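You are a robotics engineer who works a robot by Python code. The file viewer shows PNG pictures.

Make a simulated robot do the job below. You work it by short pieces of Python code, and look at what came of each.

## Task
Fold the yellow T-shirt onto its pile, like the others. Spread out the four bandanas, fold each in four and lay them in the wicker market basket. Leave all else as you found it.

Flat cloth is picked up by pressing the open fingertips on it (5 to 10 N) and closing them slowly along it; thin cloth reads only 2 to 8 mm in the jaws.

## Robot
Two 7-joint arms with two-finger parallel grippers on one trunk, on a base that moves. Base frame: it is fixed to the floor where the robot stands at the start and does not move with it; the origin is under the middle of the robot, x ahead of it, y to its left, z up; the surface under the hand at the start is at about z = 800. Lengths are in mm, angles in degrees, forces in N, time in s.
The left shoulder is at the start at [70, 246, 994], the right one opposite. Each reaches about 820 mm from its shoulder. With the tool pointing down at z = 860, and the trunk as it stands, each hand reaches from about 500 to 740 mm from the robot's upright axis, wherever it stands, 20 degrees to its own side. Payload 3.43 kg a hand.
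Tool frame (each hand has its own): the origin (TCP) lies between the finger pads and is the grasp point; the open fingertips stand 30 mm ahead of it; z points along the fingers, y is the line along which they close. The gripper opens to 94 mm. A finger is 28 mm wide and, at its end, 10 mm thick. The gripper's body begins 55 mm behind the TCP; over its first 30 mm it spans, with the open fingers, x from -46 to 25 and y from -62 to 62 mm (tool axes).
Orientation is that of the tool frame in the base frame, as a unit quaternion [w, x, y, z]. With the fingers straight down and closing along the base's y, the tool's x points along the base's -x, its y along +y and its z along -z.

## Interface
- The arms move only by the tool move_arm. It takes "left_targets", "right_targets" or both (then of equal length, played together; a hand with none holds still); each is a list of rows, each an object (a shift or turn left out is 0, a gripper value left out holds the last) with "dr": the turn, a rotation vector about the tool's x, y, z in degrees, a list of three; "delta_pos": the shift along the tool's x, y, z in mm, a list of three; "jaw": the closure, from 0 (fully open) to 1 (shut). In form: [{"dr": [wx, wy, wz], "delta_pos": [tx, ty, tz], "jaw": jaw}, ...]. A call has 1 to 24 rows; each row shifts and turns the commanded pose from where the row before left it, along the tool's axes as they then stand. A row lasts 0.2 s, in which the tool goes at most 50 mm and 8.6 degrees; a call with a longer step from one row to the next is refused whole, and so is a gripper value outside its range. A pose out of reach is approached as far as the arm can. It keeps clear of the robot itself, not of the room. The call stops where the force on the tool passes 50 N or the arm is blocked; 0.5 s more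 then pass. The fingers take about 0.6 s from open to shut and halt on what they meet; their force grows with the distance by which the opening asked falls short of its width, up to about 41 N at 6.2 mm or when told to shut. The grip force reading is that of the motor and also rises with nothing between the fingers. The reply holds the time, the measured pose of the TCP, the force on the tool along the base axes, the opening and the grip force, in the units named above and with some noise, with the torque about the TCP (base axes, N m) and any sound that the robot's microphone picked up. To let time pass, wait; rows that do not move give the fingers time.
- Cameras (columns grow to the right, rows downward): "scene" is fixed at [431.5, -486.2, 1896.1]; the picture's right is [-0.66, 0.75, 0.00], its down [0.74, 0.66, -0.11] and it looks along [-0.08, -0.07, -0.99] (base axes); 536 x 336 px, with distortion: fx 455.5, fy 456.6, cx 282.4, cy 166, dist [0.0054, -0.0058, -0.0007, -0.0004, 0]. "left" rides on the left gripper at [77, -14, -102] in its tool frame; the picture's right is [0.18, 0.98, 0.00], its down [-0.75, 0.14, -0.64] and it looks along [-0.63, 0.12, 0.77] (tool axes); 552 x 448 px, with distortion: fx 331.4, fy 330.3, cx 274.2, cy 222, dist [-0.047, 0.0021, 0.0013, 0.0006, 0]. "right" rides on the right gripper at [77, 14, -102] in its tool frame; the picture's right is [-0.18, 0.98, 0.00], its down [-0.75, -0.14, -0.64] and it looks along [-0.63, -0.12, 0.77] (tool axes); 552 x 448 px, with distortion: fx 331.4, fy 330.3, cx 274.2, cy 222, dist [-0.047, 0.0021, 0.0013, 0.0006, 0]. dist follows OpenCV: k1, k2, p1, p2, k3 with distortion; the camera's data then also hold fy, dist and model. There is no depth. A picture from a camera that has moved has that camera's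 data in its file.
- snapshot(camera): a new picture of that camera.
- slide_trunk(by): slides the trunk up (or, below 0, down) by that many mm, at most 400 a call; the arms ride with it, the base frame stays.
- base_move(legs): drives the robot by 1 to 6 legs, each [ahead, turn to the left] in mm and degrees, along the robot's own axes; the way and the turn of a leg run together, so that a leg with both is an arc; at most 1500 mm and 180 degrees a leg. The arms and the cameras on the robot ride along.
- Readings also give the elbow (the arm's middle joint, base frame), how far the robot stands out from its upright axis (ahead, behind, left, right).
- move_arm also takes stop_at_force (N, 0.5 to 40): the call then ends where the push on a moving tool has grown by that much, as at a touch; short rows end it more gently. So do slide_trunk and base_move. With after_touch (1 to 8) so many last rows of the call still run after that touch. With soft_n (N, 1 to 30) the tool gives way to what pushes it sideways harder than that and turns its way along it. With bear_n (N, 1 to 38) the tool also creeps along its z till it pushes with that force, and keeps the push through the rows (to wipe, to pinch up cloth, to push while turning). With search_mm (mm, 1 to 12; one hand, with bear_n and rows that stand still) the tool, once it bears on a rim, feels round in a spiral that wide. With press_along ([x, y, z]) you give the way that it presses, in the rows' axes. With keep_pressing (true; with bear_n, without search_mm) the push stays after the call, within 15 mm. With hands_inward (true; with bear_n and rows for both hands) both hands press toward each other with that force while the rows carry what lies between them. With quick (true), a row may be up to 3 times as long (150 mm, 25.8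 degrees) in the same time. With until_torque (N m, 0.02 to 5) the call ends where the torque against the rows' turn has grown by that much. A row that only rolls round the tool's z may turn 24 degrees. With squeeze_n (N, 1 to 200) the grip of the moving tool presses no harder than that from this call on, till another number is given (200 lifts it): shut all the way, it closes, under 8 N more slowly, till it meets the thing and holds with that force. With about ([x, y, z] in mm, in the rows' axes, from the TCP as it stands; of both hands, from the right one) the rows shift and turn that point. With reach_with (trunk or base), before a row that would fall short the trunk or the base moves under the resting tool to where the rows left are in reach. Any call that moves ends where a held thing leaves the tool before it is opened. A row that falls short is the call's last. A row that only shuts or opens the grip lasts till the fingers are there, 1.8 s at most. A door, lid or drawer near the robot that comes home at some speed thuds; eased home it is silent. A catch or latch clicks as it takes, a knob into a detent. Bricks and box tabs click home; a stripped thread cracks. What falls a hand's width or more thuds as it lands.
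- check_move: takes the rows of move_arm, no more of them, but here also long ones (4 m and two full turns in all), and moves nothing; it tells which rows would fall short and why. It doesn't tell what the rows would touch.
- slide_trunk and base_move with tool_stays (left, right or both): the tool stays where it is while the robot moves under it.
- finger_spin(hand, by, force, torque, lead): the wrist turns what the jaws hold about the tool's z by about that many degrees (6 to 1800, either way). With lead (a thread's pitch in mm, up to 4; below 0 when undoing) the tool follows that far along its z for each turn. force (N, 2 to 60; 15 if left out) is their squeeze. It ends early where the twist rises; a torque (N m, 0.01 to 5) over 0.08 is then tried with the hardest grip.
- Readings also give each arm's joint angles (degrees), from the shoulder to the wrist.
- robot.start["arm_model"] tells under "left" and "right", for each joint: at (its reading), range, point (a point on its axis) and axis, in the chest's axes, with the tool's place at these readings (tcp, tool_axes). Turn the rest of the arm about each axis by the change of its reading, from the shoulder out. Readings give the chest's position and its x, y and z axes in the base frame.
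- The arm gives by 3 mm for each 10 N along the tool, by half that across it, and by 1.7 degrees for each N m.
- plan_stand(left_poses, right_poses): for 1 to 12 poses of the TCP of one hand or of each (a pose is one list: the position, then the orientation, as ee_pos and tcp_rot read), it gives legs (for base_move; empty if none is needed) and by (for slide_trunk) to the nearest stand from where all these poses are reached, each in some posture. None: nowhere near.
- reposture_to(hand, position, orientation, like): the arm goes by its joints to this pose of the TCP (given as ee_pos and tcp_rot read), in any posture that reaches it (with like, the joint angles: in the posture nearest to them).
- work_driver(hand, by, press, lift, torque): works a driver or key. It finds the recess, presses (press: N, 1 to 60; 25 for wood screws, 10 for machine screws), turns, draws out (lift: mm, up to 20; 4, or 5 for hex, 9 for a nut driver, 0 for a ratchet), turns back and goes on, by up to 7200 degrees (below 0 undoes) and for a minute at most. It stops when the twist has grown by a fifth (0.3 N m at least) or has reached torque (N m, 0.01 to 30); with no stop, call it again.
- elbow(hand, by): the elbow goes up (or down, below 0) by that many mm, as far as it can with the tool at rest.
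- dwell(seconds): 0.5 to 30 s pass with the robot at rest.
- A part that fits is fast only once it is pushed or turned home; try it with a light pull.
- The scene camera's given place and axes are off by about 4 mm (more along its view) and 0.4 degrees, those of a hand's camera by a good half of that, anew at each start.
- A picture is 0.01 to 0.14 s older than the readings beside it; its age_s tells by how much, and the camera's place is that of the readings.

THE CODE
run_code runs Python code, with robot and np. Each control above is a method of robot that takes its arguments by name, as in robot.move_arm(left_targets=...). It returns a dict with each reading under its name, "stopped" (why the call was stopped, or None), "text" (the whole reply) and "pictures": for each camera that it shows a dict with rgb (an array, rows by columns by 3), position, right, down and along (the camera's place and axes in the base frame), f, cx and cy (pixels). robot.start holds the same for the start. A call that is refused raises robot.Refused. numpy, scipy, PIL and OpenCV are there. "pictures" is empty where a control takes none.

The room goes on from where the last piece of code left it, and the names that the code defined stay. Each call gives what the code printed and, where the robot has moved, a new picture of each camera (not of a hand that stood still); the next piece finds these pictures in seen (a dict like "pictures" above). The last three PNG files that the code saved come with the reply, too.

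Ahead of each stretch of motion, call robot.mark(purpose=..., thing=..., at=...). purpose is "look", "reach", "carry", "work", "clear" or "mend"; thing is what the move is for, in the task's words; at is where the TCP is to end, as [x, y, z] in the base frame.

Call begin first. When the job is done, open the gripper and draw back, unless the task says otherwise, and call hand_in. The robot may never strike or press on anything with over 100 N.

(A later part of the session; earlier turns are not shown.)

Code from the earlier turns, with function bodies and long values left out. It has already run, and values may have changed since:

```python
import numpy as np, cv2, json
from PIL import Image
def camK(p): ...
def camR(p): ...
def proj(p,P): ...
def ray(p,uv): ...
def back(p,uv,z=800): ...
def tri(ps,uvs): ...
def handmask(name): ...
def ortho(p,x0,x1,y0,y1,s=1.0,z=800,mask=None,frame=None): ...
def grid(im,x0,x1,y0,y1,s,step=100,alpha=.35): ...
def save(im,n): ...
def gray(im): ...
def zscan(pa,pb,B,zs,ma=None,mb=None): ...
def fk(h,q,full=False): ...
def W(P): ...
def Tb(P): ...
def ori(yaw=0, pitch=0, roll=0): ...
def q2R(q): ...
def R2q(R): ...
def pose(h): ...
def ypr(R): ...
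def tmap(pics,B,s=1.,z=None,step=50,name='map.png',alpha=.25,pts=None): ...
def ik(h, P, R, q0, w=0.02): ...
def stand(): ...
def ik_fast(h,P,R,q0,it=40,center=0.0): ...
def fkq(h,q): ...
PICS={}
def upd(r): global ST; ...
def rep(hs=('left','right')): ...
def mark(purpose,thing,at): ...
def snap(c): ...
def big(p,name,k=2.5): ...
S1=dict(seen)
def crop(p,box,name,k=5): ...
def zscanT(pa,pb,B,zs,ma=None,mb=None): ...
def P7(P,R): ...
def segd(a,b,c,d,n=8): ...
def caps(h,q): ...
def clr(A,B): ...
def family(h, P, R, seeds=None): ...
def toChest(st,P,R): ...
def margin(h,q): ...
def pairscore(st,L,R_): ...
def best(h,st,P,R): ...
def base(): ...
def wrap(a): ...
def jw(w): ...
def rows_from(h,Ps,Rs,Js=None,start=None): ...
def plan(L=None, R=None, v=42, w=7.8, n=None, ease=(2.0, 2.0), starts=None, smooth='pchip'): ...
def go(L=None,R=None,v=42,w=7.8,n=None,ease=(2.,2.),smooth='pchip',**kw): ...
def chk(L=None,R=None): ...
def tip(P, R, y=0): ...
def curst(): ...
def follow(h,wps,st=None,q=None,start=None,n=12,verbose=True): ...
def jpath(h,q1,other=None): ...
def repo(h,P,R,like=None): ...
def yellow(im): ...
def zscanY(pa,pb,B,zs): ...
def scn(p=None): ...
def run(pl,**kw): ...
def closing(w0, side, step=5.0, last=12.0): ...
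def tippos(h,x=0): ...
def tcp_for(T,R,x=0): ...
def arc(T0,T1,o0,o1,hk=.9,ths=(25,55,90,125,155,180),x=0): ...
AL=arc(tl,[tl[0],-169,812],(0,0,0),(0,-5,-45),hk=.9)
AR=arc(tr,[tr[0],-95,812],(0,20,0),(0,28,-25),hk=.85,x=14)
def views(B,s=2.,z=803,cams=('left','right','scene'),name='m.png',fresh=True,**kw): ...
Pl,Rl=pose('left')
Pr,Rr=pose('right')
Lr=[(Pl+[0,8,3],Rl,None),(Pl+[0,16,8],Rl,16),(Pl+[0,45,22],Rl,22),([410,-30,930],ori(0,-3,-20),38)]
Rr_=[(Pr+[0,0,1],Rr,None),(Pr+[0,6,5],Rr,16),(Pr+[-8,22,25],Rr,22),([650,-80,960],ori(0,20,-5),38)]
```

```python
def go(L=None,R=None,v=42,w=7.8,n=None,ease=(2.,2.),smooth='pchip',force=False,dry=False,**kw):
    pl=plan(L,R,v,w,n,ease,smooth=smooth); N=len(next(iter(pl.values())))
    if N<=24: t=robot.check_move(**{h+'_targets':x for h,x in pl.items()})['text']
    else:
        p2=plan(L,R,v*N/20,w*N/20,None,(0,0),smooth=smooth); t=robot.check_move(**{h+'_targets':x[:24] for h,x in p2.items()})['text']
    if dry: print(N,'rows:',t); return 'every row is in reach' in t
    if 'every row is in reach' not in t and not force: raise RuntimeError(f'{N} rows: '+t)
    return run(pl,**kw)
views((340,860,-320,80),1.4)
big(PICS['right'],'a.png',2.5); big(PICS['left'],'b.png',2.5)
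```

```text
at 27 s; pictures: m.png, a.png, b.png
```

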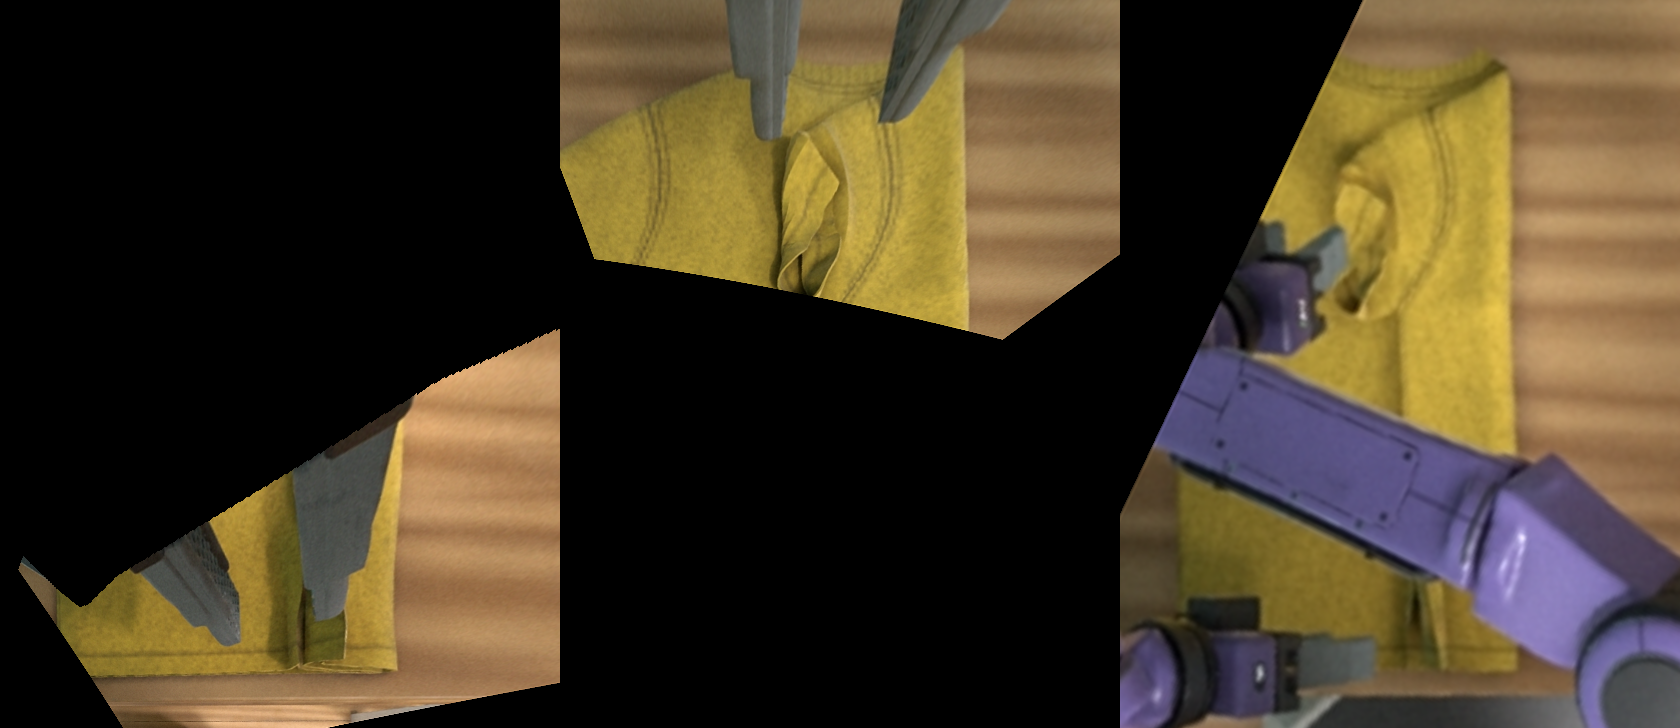

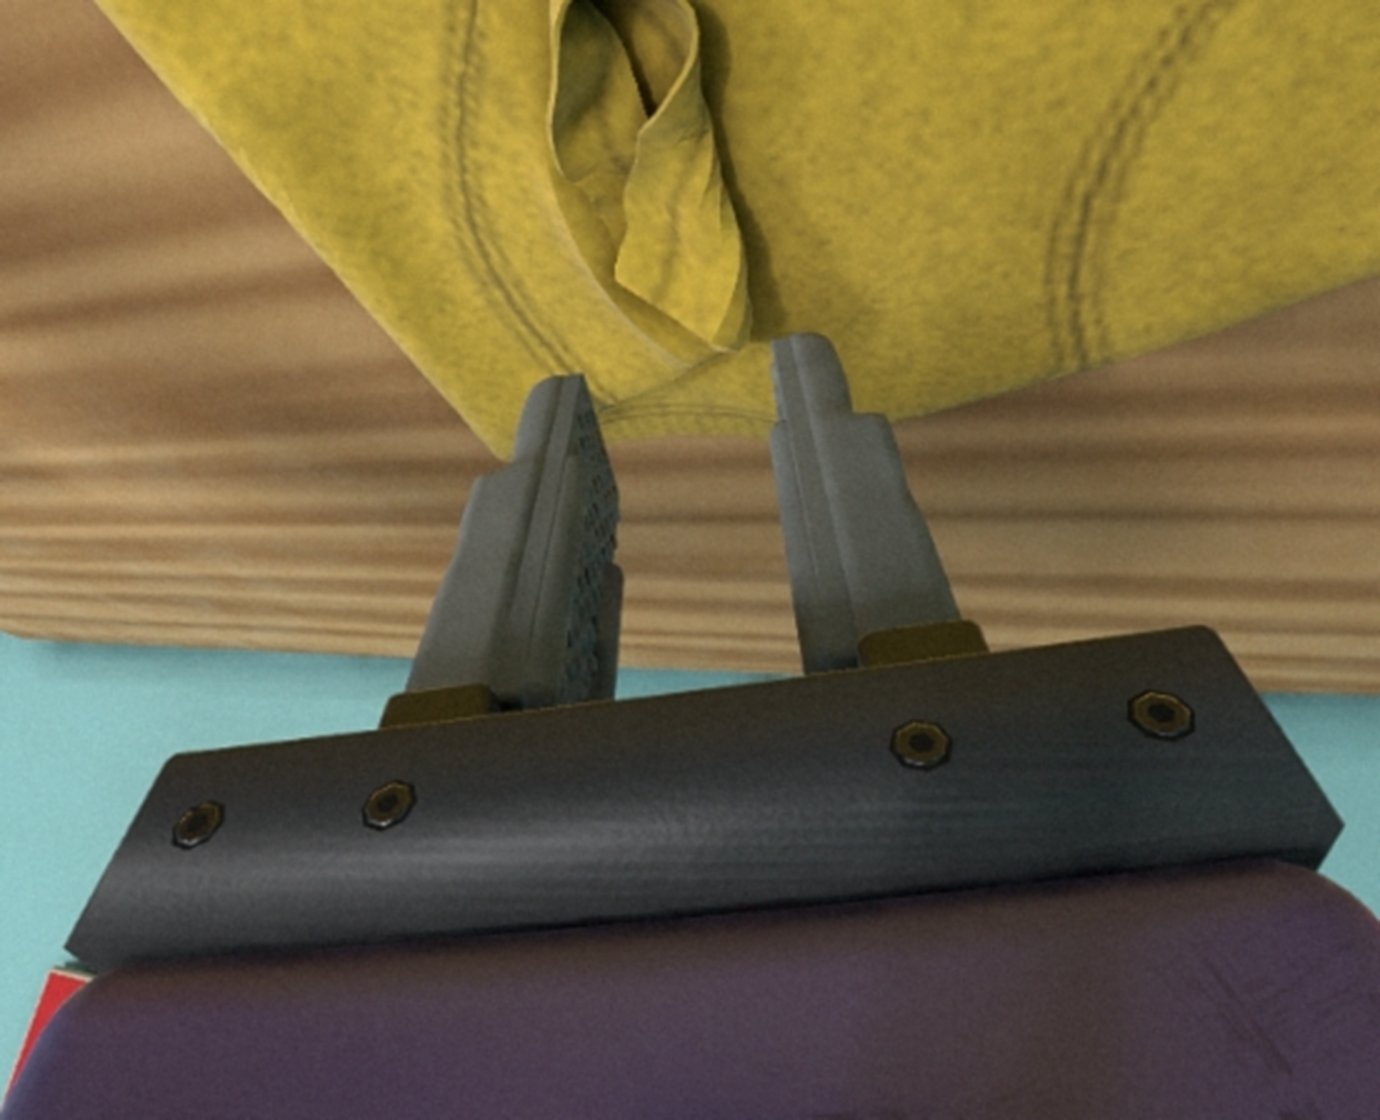

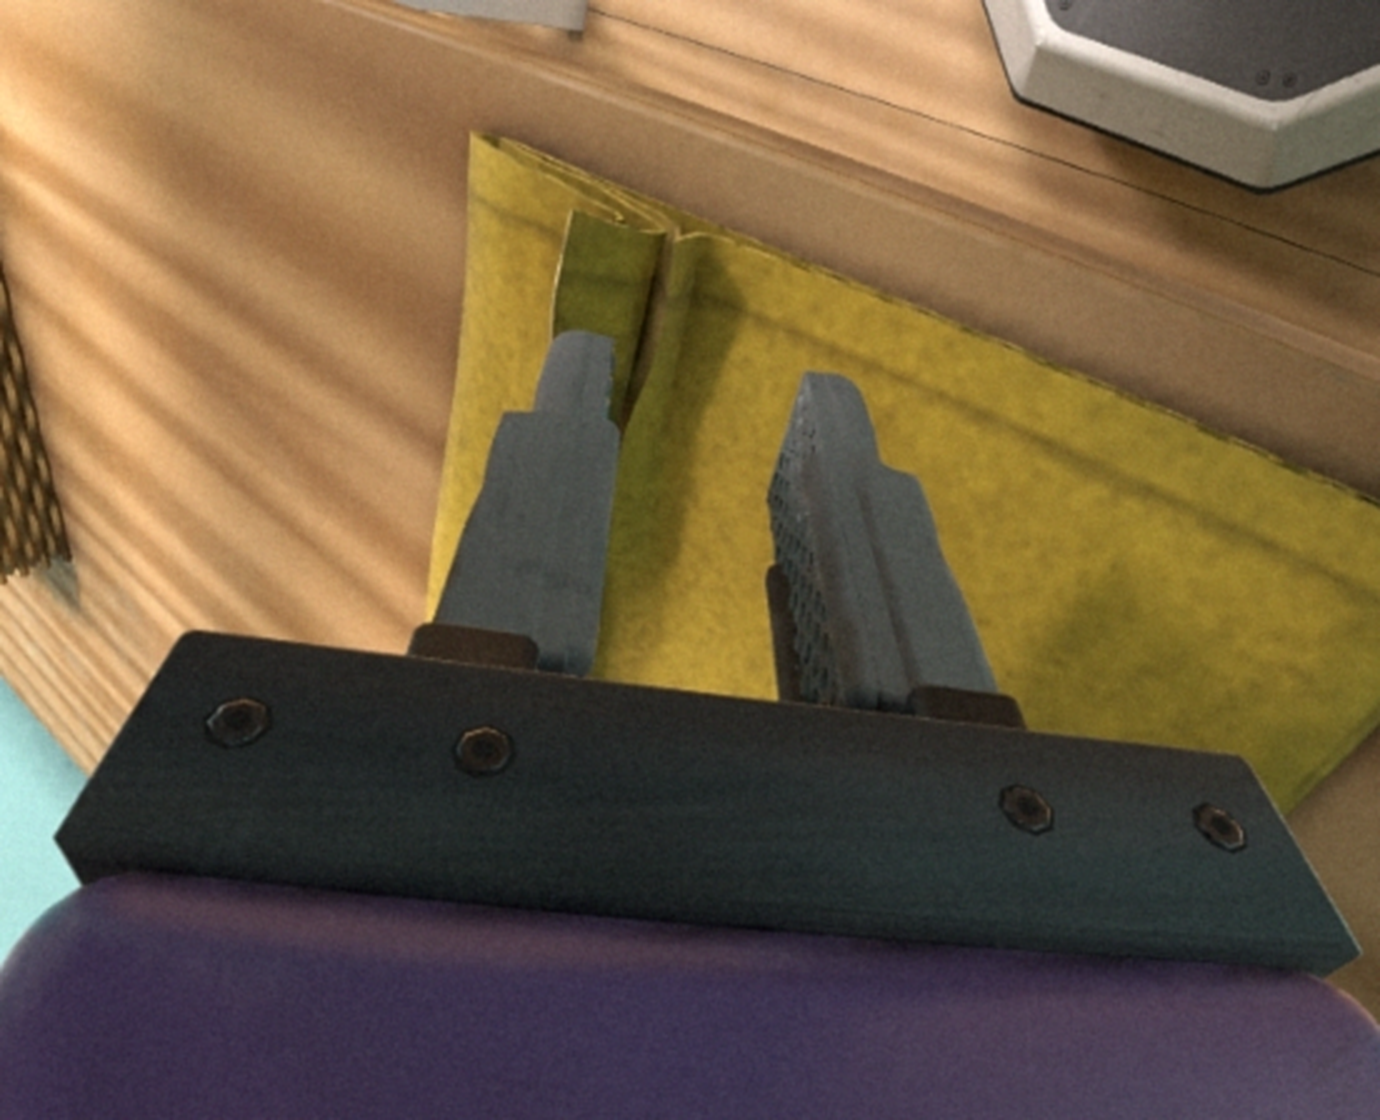

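```python
def T_(u,v,z,o,w=None,x=0): R=ori(*o); return (tcp_for([u,v,z],R,x),R,w)
mark('work','yellow T-shirt: smooth the cuff and hem flat',[690,-55,843])
La=[T_(398,-165,850,(0,0,-15),10),T_(398,-190,825,(0,0,-10),0),T_(398,-180,809,(0,0,-10)),T_(398,-140,808,(0,0,-10)),T_(398,-108,809,(0,0,-10)),T_(410,-85,850,(0,0,-5))]
Ra=[T_(690,-135,860,(0,22,-8),10,14),T_(695,-162,828,(0,22,-5),0,14),T_(697,-150,810,(0,22,-5),None,14),T_(703,-100,809,(0,23,-5),None,14),T_(708,-48,809,(0,25,-5),None,14),T_(695,-40,860,(0,25,0),None,14)]
r=go(La[:3],Ra[:3],v=28,ease=(2,1)); r=go(La[3:],Ra[3:],v=16,ease=(1,2)); rep()
views((340,860,-320,80),1.4)
```

```text
left [410.7 -81.9 879.6] [ 0.   0.1 -5.1] F [-0.4 -0.2 -1. ] w 0.0 g 31.5 q [119  27  56 136  78  63 -95] elb [ 439.  222. 1241.]
right [694.5 -40.  892.6] [-0.1 25.1 -0. ] F [-0.8 -0.1 -0.6] w 0.0 g 32.2 q [ 97  -6  70  66 -78 -78  97] elb [ 459. -326. 1147.]
chest [ 112.2 -121.2 1123.6] head -2.3 t 32.0
at 32 s; pictures: scene, right, left, m.png
```

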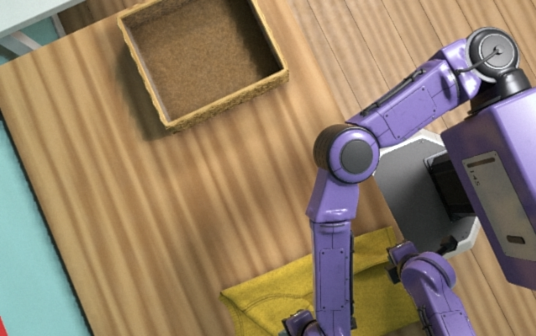

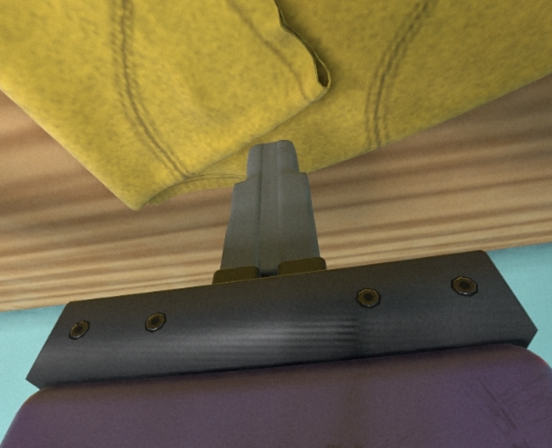

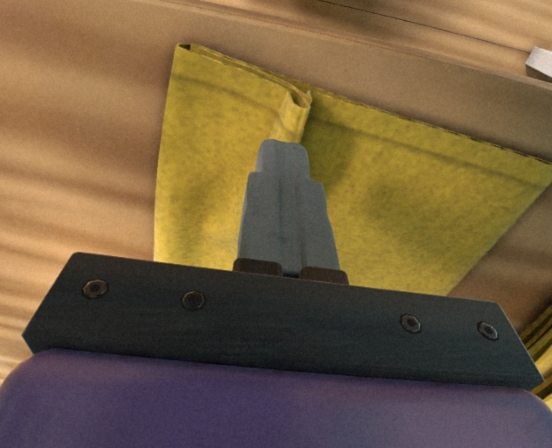

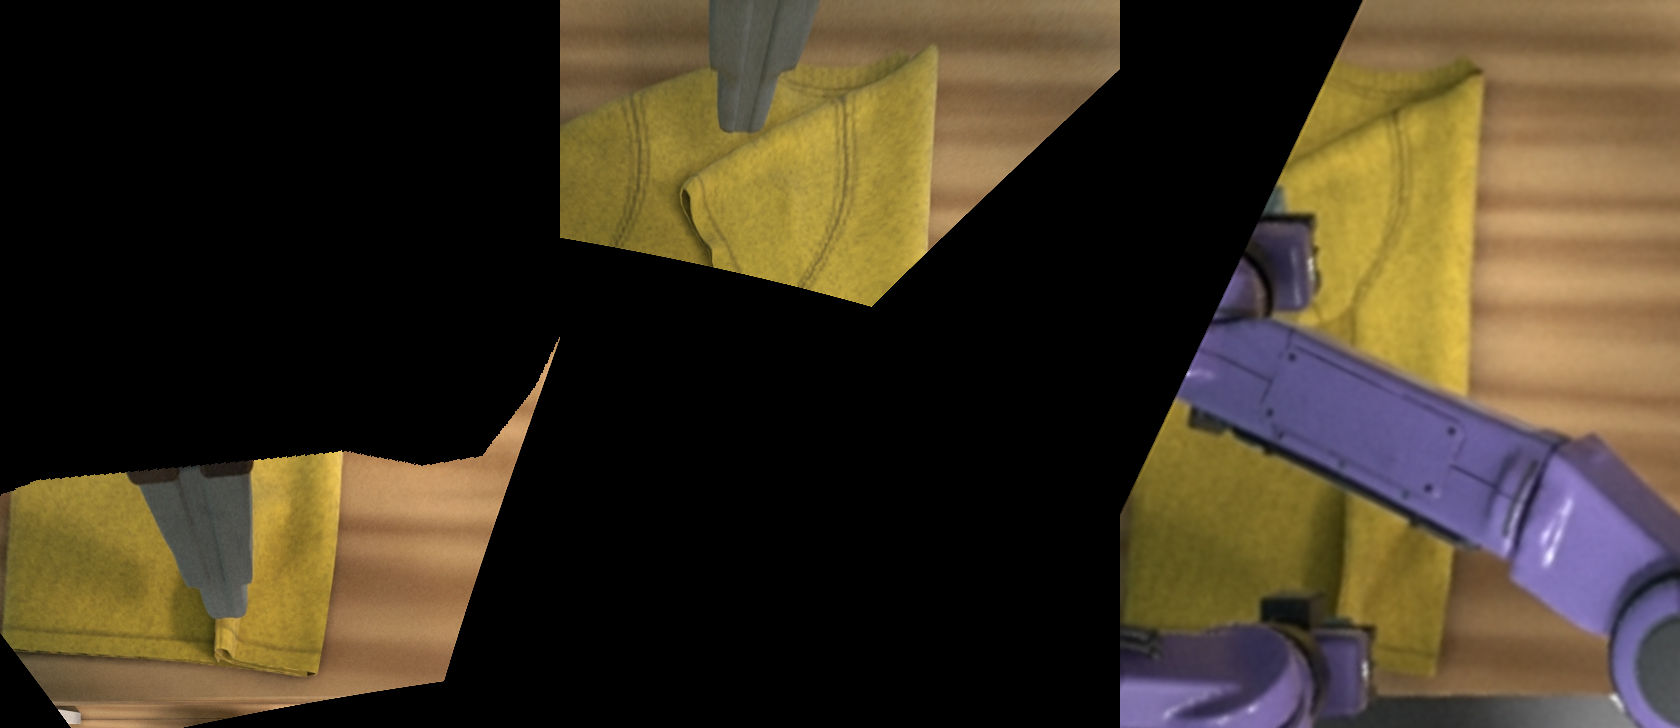

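```python
La=[([470,30,930],ori(0,0,0),15),([560,130,985],ori(0,5,0),30),([620,135,990],ori(0,10,0),36)]
Ra=[([650,-90,930],ori(0,18,0),15),([530,-130,960],ori(0,8,0),30),([415,-40,950],ori(0,0,0),36)]
go(La,Ra,dry=True)
follow('left',La); follow('right',Ra);
mark('reach','yellow T-shirt, left sleeve and hem corner',La[-1][0])
r=go(La,Ra); rep()
views((340,880,-250,250),1.2)
```

```text
13 rows: every row is in reach
left [470.  30. 930.] [ 135   48   44  136   84   76 -127] err 0.0 elbow [232. 448. 134.]
left [560. 130. 985.] [ 148   60   35  122   82   86 -155] err 0.3 elbow [176. 487. 123.]
left [620. 135. 990.] [ 142   54   38  112   83   80 -157] err 0.0 elbow [202. 471. 129.]
right [650. -90. 930.] [103   7  73  84 -68 -84 100] err 0.1 elbow [ 355. -254.   58.]
right [ 530. -130.  960.] [112  19  74 110 -55 -89 111] err 0.1 elbow [ 335. -316.   98.]
right [415. -40. 950.] [113   2  78 110 -46 -86 125] err 0.2 elbow [ 340. -227.  108.]
left [619.7 133.8 989.8] [-0.3 10.   0.2] F [-0.6 -0.6 -0.3] w 34.8 g 0.0 q [ 142   54   38  112   83   80 -156] elb [ 333.  340. 1254.]
right [415.3 -40.4 951.4] [ 0.3 -0.3 -0.1] F [ 0.3  0.4 -0.7] w 35.9 g 0.1 q [113   2  78 109 -46 -86 124] elb [ 442. -363. 1232.]
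chest [ 112.1 -121.3 1124.1] head -2.3 t 35.2
at 35 s; pictures: scene, right, left, m.png
```

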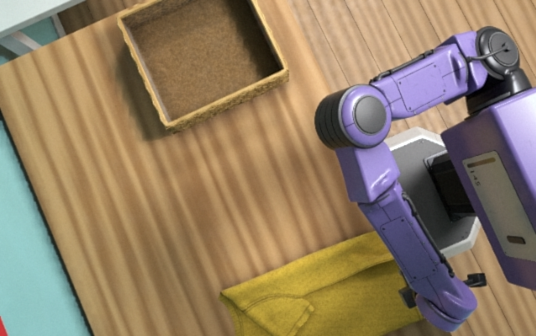

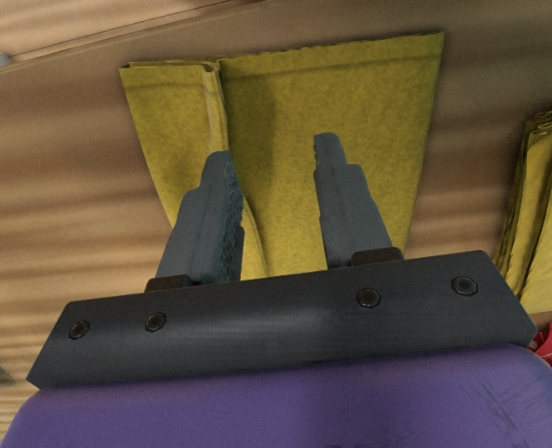

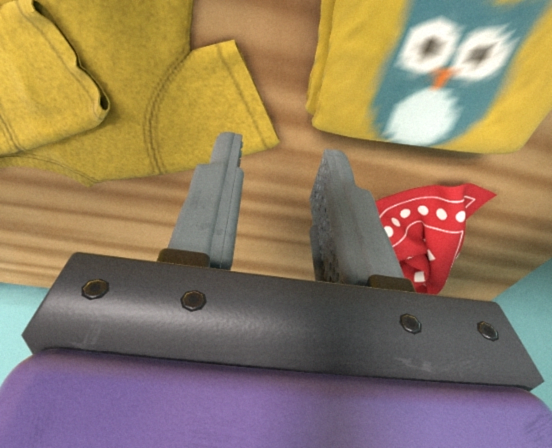

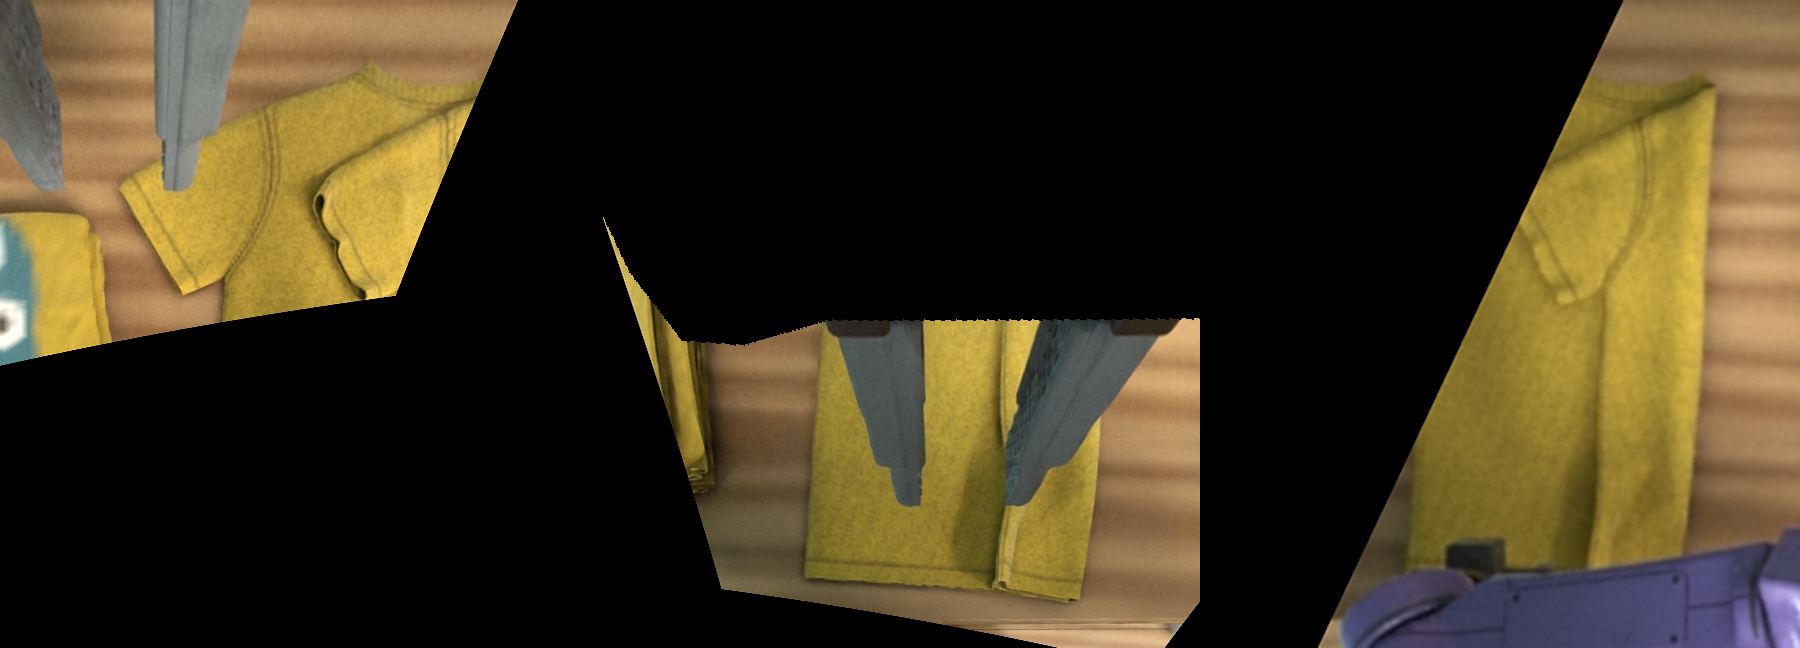

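```python
S4={c:PICS[c] for c in ('left','right','scene')}
tmap([('scene',scn(S4['scene'])),('right',S4['right']),('left',S4['left'])],(350,870,-250,380),2.2,z=803,name='a.png',alpha=.35)
crop(S4['right'],(100,20,300,170),'b.png',6)
# pile top from two views
zs=np.arange(830,880,2); o=zscanT(S1['left'],S4['left'],(590,660,215,290),zs); print(zs[o.argmax()],o.round(2))
tmap([('left',S1['left'])],(400,740,100,400),3,z=zs[o.argmax()],name='c.png')
```

```text
852 [0.56 0.62 0.68 0.73 0.79 0.83 0.88 0.91 0.94 0.96 0.98 0.99 0.99 0.98
 0.97 0.95 0.92 0.89 0.87 0.84 0.81 0.79 0.76 0.74 0.72]
at 35 s; pictures: a.png, b.png, c.png
```

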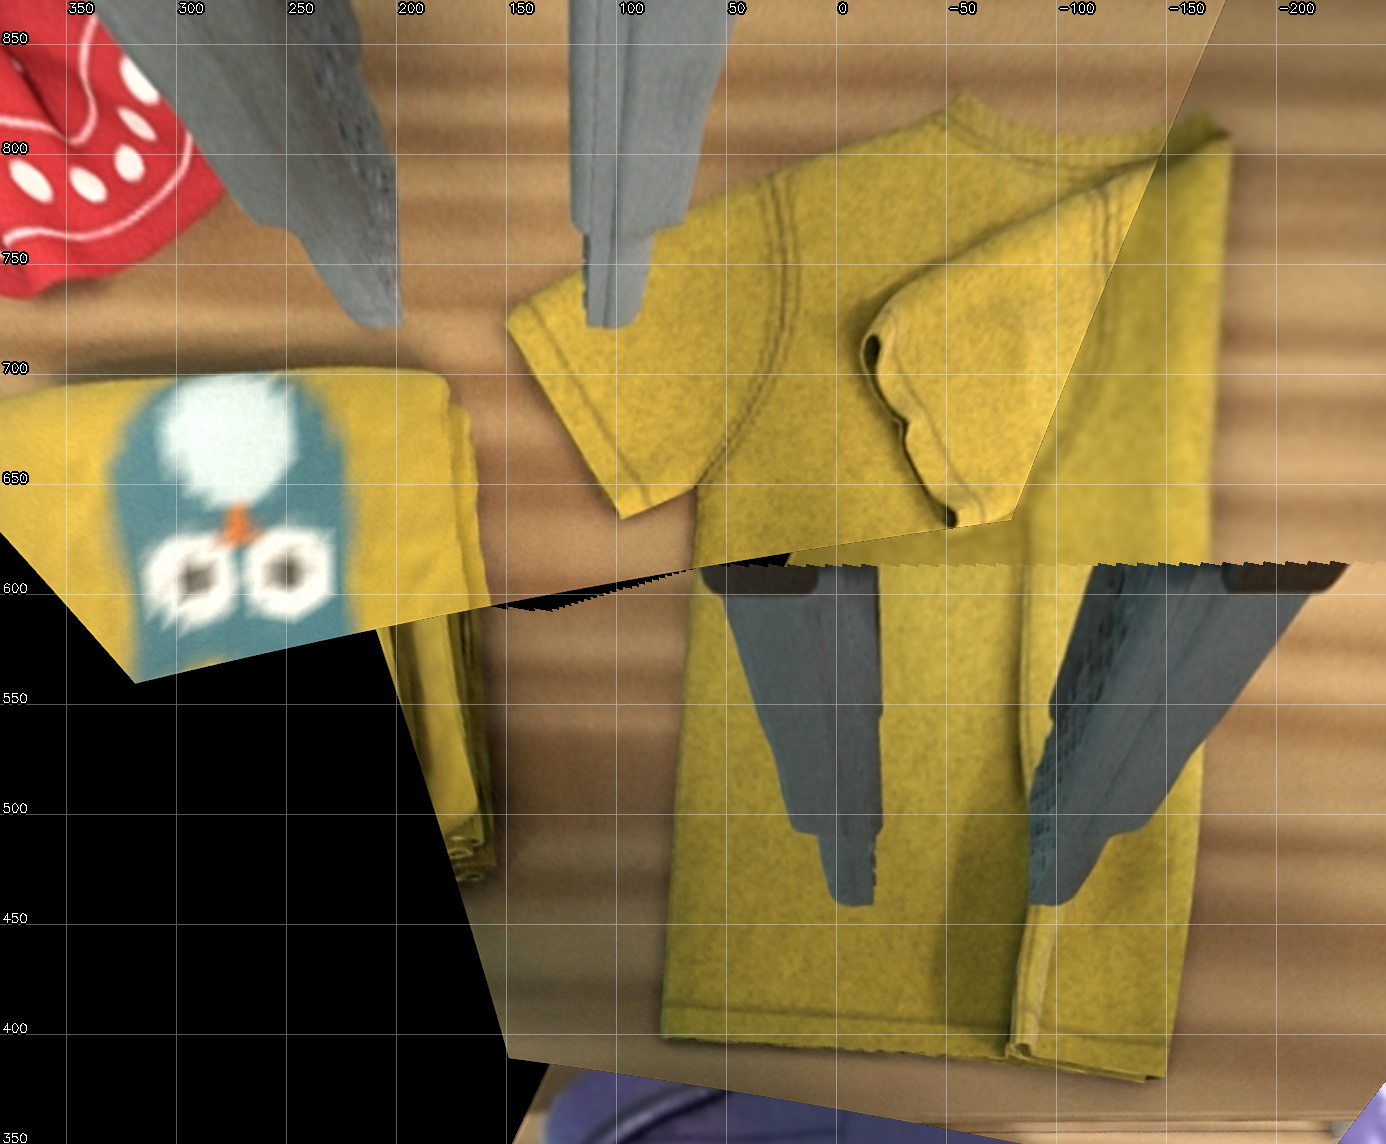

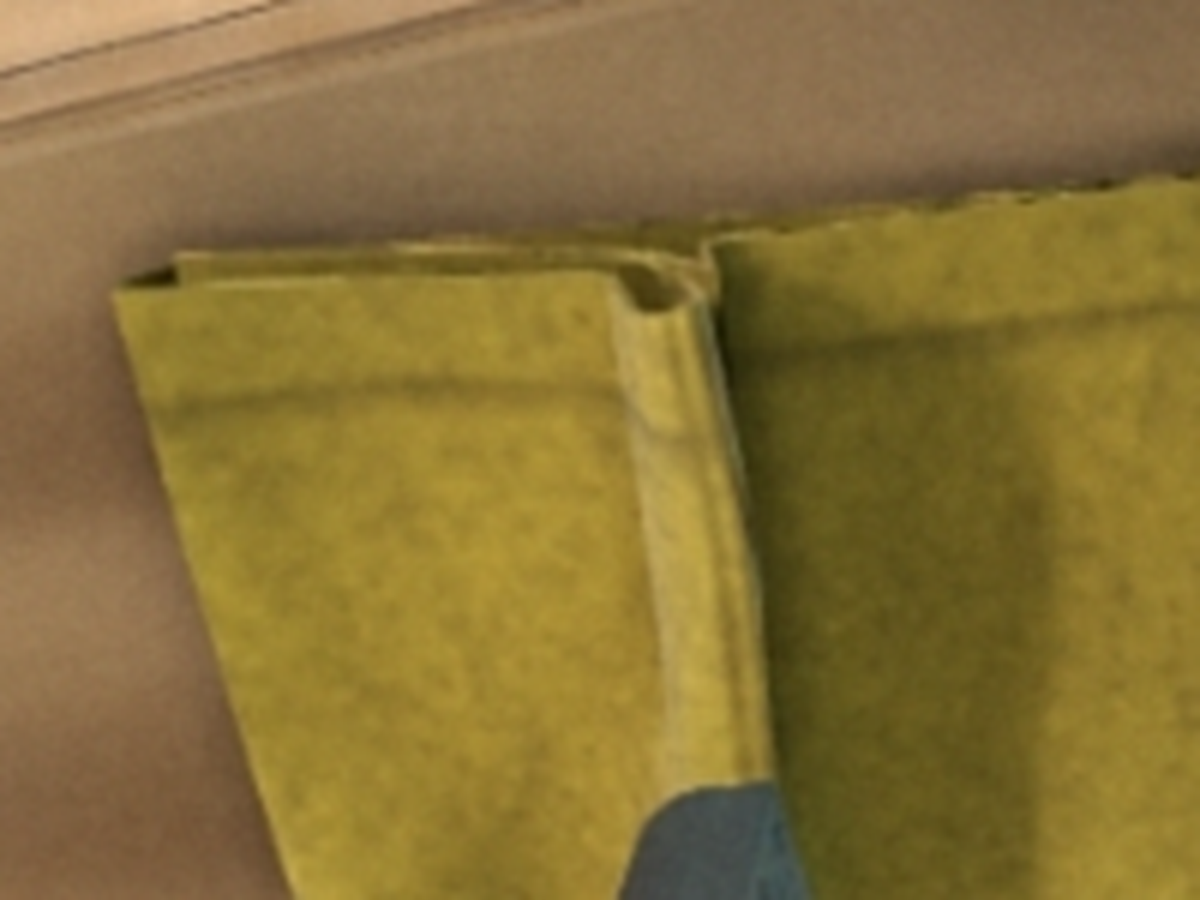

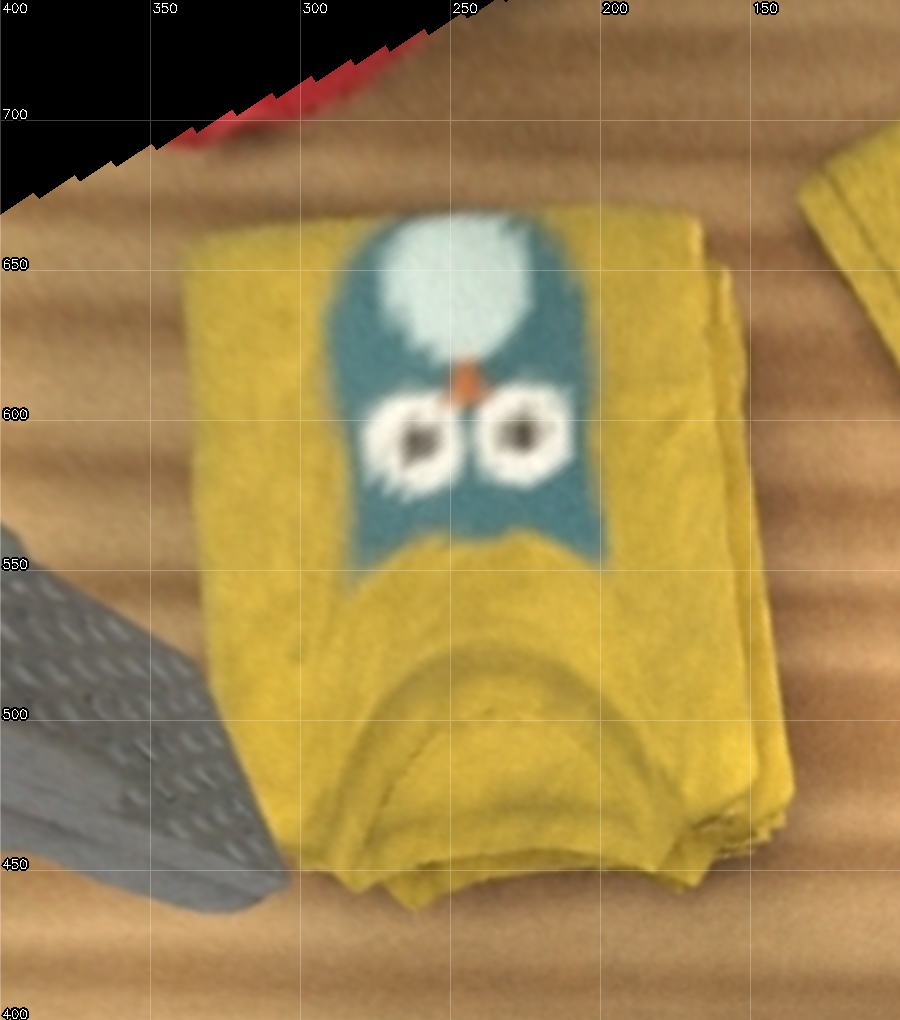

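```python
c=np.array([688,-24.]); nrm=np.array([-.433,.901]); pc=c+nrm*(6-14)
La=[([670,40,920],ori(15,4,0),30),([pc[0],pc[1],868],ori(25.7),28),([pc[0],pc[1],846],ori(25.7),28)]
Ra=[([413,-70,905],ori(-3),32),([412,-84.5,868],ori(-6),30),([412,-84.5,846],ori(-6),30)]
mark('mend','yellow T-shirt, right flap',La[-1][0])
r=go(La,Ra); rep()
```

```text
left [691.6 -31.  846.3] [26.  -0.1  0.1] F [-0.1  0.3  0.4] w 28.9 g 0.1 q [ 105   18   51   76   95   74 -126] elb [ 472.  178. 1180.]
right [412.2 -84.7 846.6] [-6.2  0.2  0.2] F [0.3 0.3 0.2] w 30.0 g 0.1 q [105   6  66 116 -66 -74 131] elb [ 456. -383. 1186.]
chest [ 112.  -121.5 1123. ] head -2.3 t 37.4
at 37 s; pictures: scene, right, left
```

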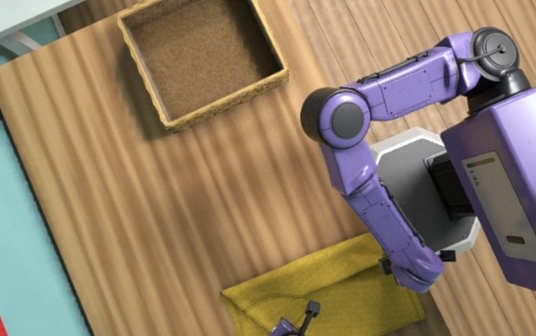

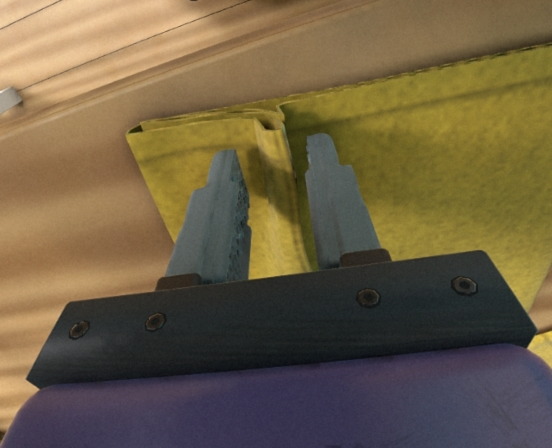

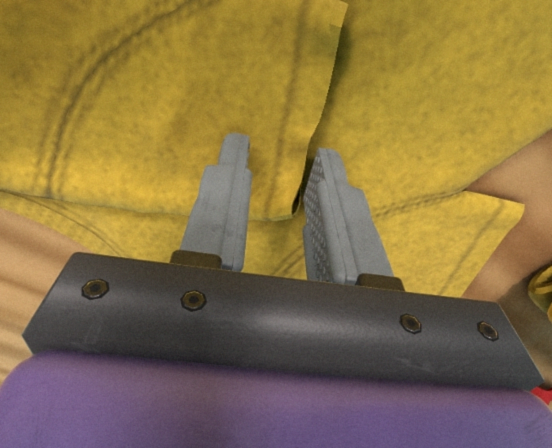

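```python
p=snap('right'); im=Image.fromarray(p['rgb']).crop((110,70,350,200)); a=np.array(im.resize((1680,910),Image.LANCZOS)).astype(float)
save(np.clip(255*(a/255)**.8*1.15,0,255).astype(np.uint8),'a.png')
tmap([('right',p)],(370,480,-170,0),8,z=806,name='b.png',step=10,alpha=.15)
```

```text
at 37 s; pictures: a.png, b.png
```

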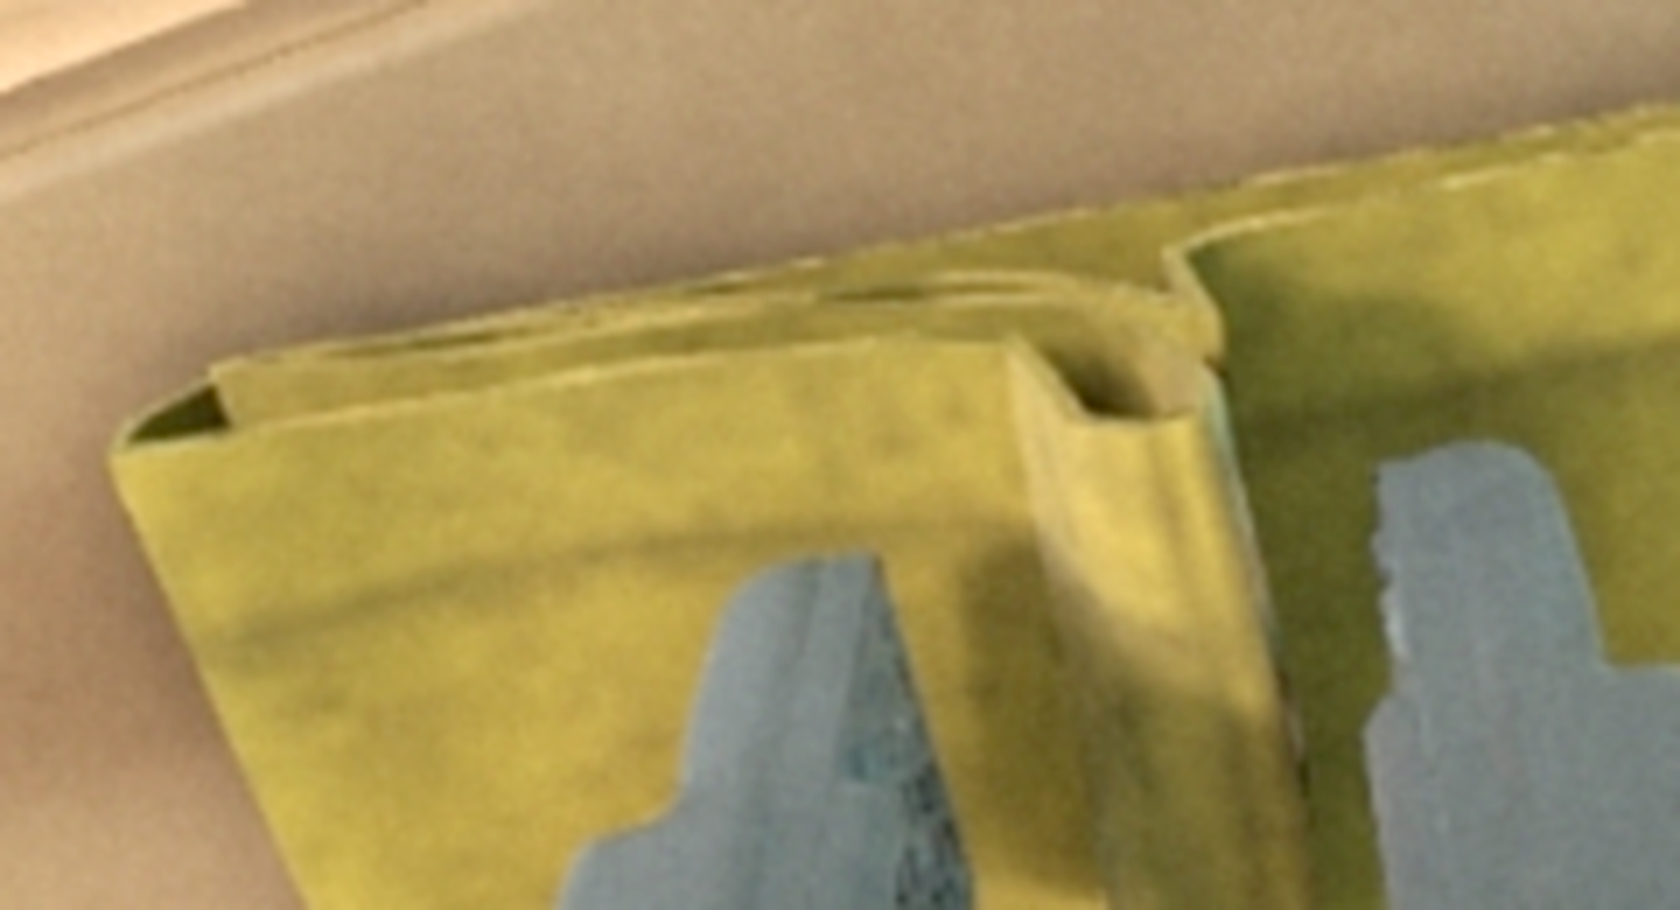

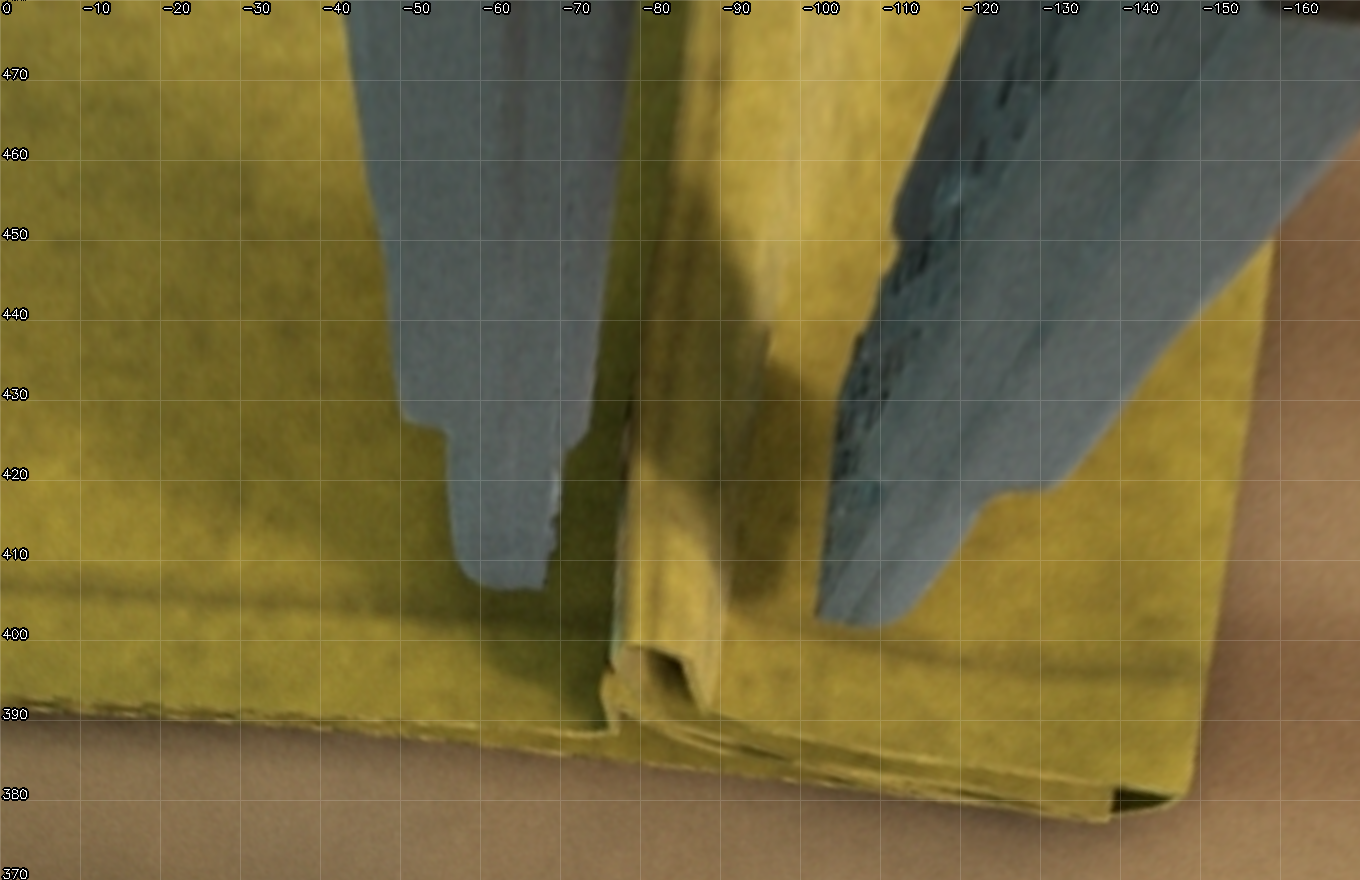

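```python
def c1(x,y): return (110+x/7-.43,70+y/7-.43)
def c2(x,y): return (100+x/6-.42,20+y/6-.42)
for nm,a,b in [('tube top r',(1085,420),(640,312)),('tube top l',(1195,412),(690,300)),('tube foot',(1005,340),(608,272)),('ridge foot',(1168,252),(703,243)),('ridge top',(1218,350),(715,295)),('fold',(108,455),(112,292))]:
    X,e=tri([p,S4['right']],[c1(*a),c2(*b)]); print(nm,Tb(X).round(1),np.round(e,1))
```

```text
tube top r [391.2 -83.  821.2] [0. 0.]
tube top l [389.6 -75.9 827.8] [0.2 0.2]
tube foot [388.  -87.1 813.8] [0.1 0.1]
ridge foot [388.5 -77.  805.9] [0. 0.]
ridge top [392.3 -75.3 814.4] [0.3 0.3]
fold [ 379.2 -145.6  810.7] [0.1 0.1]
at 37 s; pictures: none, as the robot has not moved
```

```python
Pl,Rl=pose('left'); Pr,Rr=pose('right')
r=go([([Pl[0],Pl[1],833.8],Rl)],[([Pr[0]-4,Pr[1]+1,843.3],Rr)],v=6,ease=(1,2)); rep()
a=closing(28.9,-1); b=closing(30,0)
n=max(len(a),len(b)); a+=[{}]*(n-len(a)); b+=[{}]*(n-len(b))
r=run({'left':a,'right':b}); rep()
```

```text
left [692.4 -31.3 834.9] [26.  -0.1  0.1] F [-0.4  0.1  3. ] w 25.9 g 0.6 q [ 104   17   51   75   95   73 -126] elb [ 473.  175. 1173.]
right [408.2 -83.5 843.2] [-6.1  0.2  0.2] F [ 0.9  0.  -0.2] w 30.0 g 0.0 q [105   5  65 116 -66 -74 132] elb [ 456. -379. 1185.]
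chest [ 111.9 -121.3 1123.1] head -2.3 t 38.6
['left_mean force: [-0.07, 1.35, 2.83]', 'right_mean force: [0.56, -0.37, -0.37]']
left [697.4 -41.1 834.9] [26.   0.   0.1] F [-0.9  1.1  2.5] w 4.1 g 8.4 q [ 103   16   51   72   95   73 -126] elb [ 476.  165. 1170.]
right [407.9 -83.3 843.1] [-6.1  0.3  0.2] F [ 0.6  0.2 -0.9] w 3.0 g 41.5 q [105   5  65 116 -66 -74 132] elb [ 456. -379. 1185.]
chest [ 111.7 -121.3 1123. ] head -2.3 t 39.9
at 40 s; pictures: scene, right, left
```

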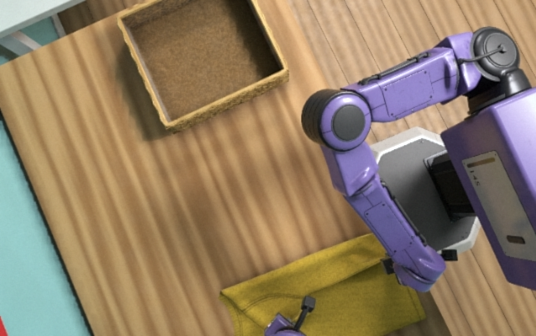

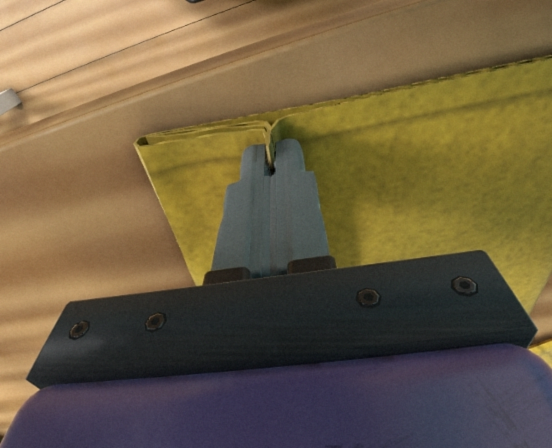

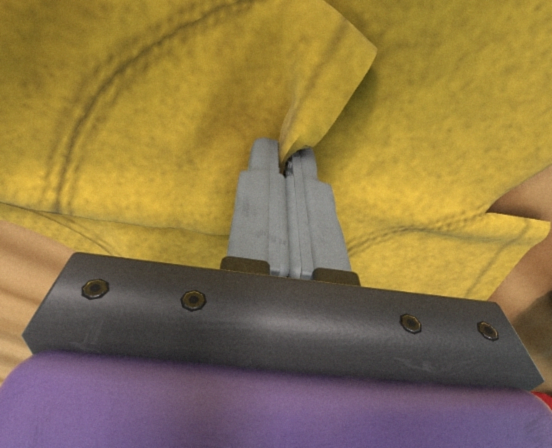

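```python
Pl,Rl=pose('left'); Pr,Rr=pose('right')
r=go([(Pl+[-2,-14,32],Rl)],[(Pr+[-1,-10,16],Rr)],v=12,ease=(1,1)); rep()
p=snap('right'); crop(p,(110,50,400,220),'a.png',5); big(snap('left'),'b.png',2.5)
```

```text
left [695.8 -55.3 866. ] [26.  -0.1  0. ] F [-0.2  0.4 -0.6] w 4.1 g 7.3 q [ 106   15   53   73   96   77 -127] elb [ 474.  161. 1186.]
right [407.3 -93.3 859.1] [-6.1  0.2  0.3] F [-0.6  0.5 -1.9] w 3.0 g 41.3 q [107   7  66 119 -64 -74 132] elb [ 453. -392. 1198.]
chest [ 112.1 -121.4 1123. ] head -2.3 t 41.1
at 41 s; pictures: scene, right, left, a.png, b.png
```

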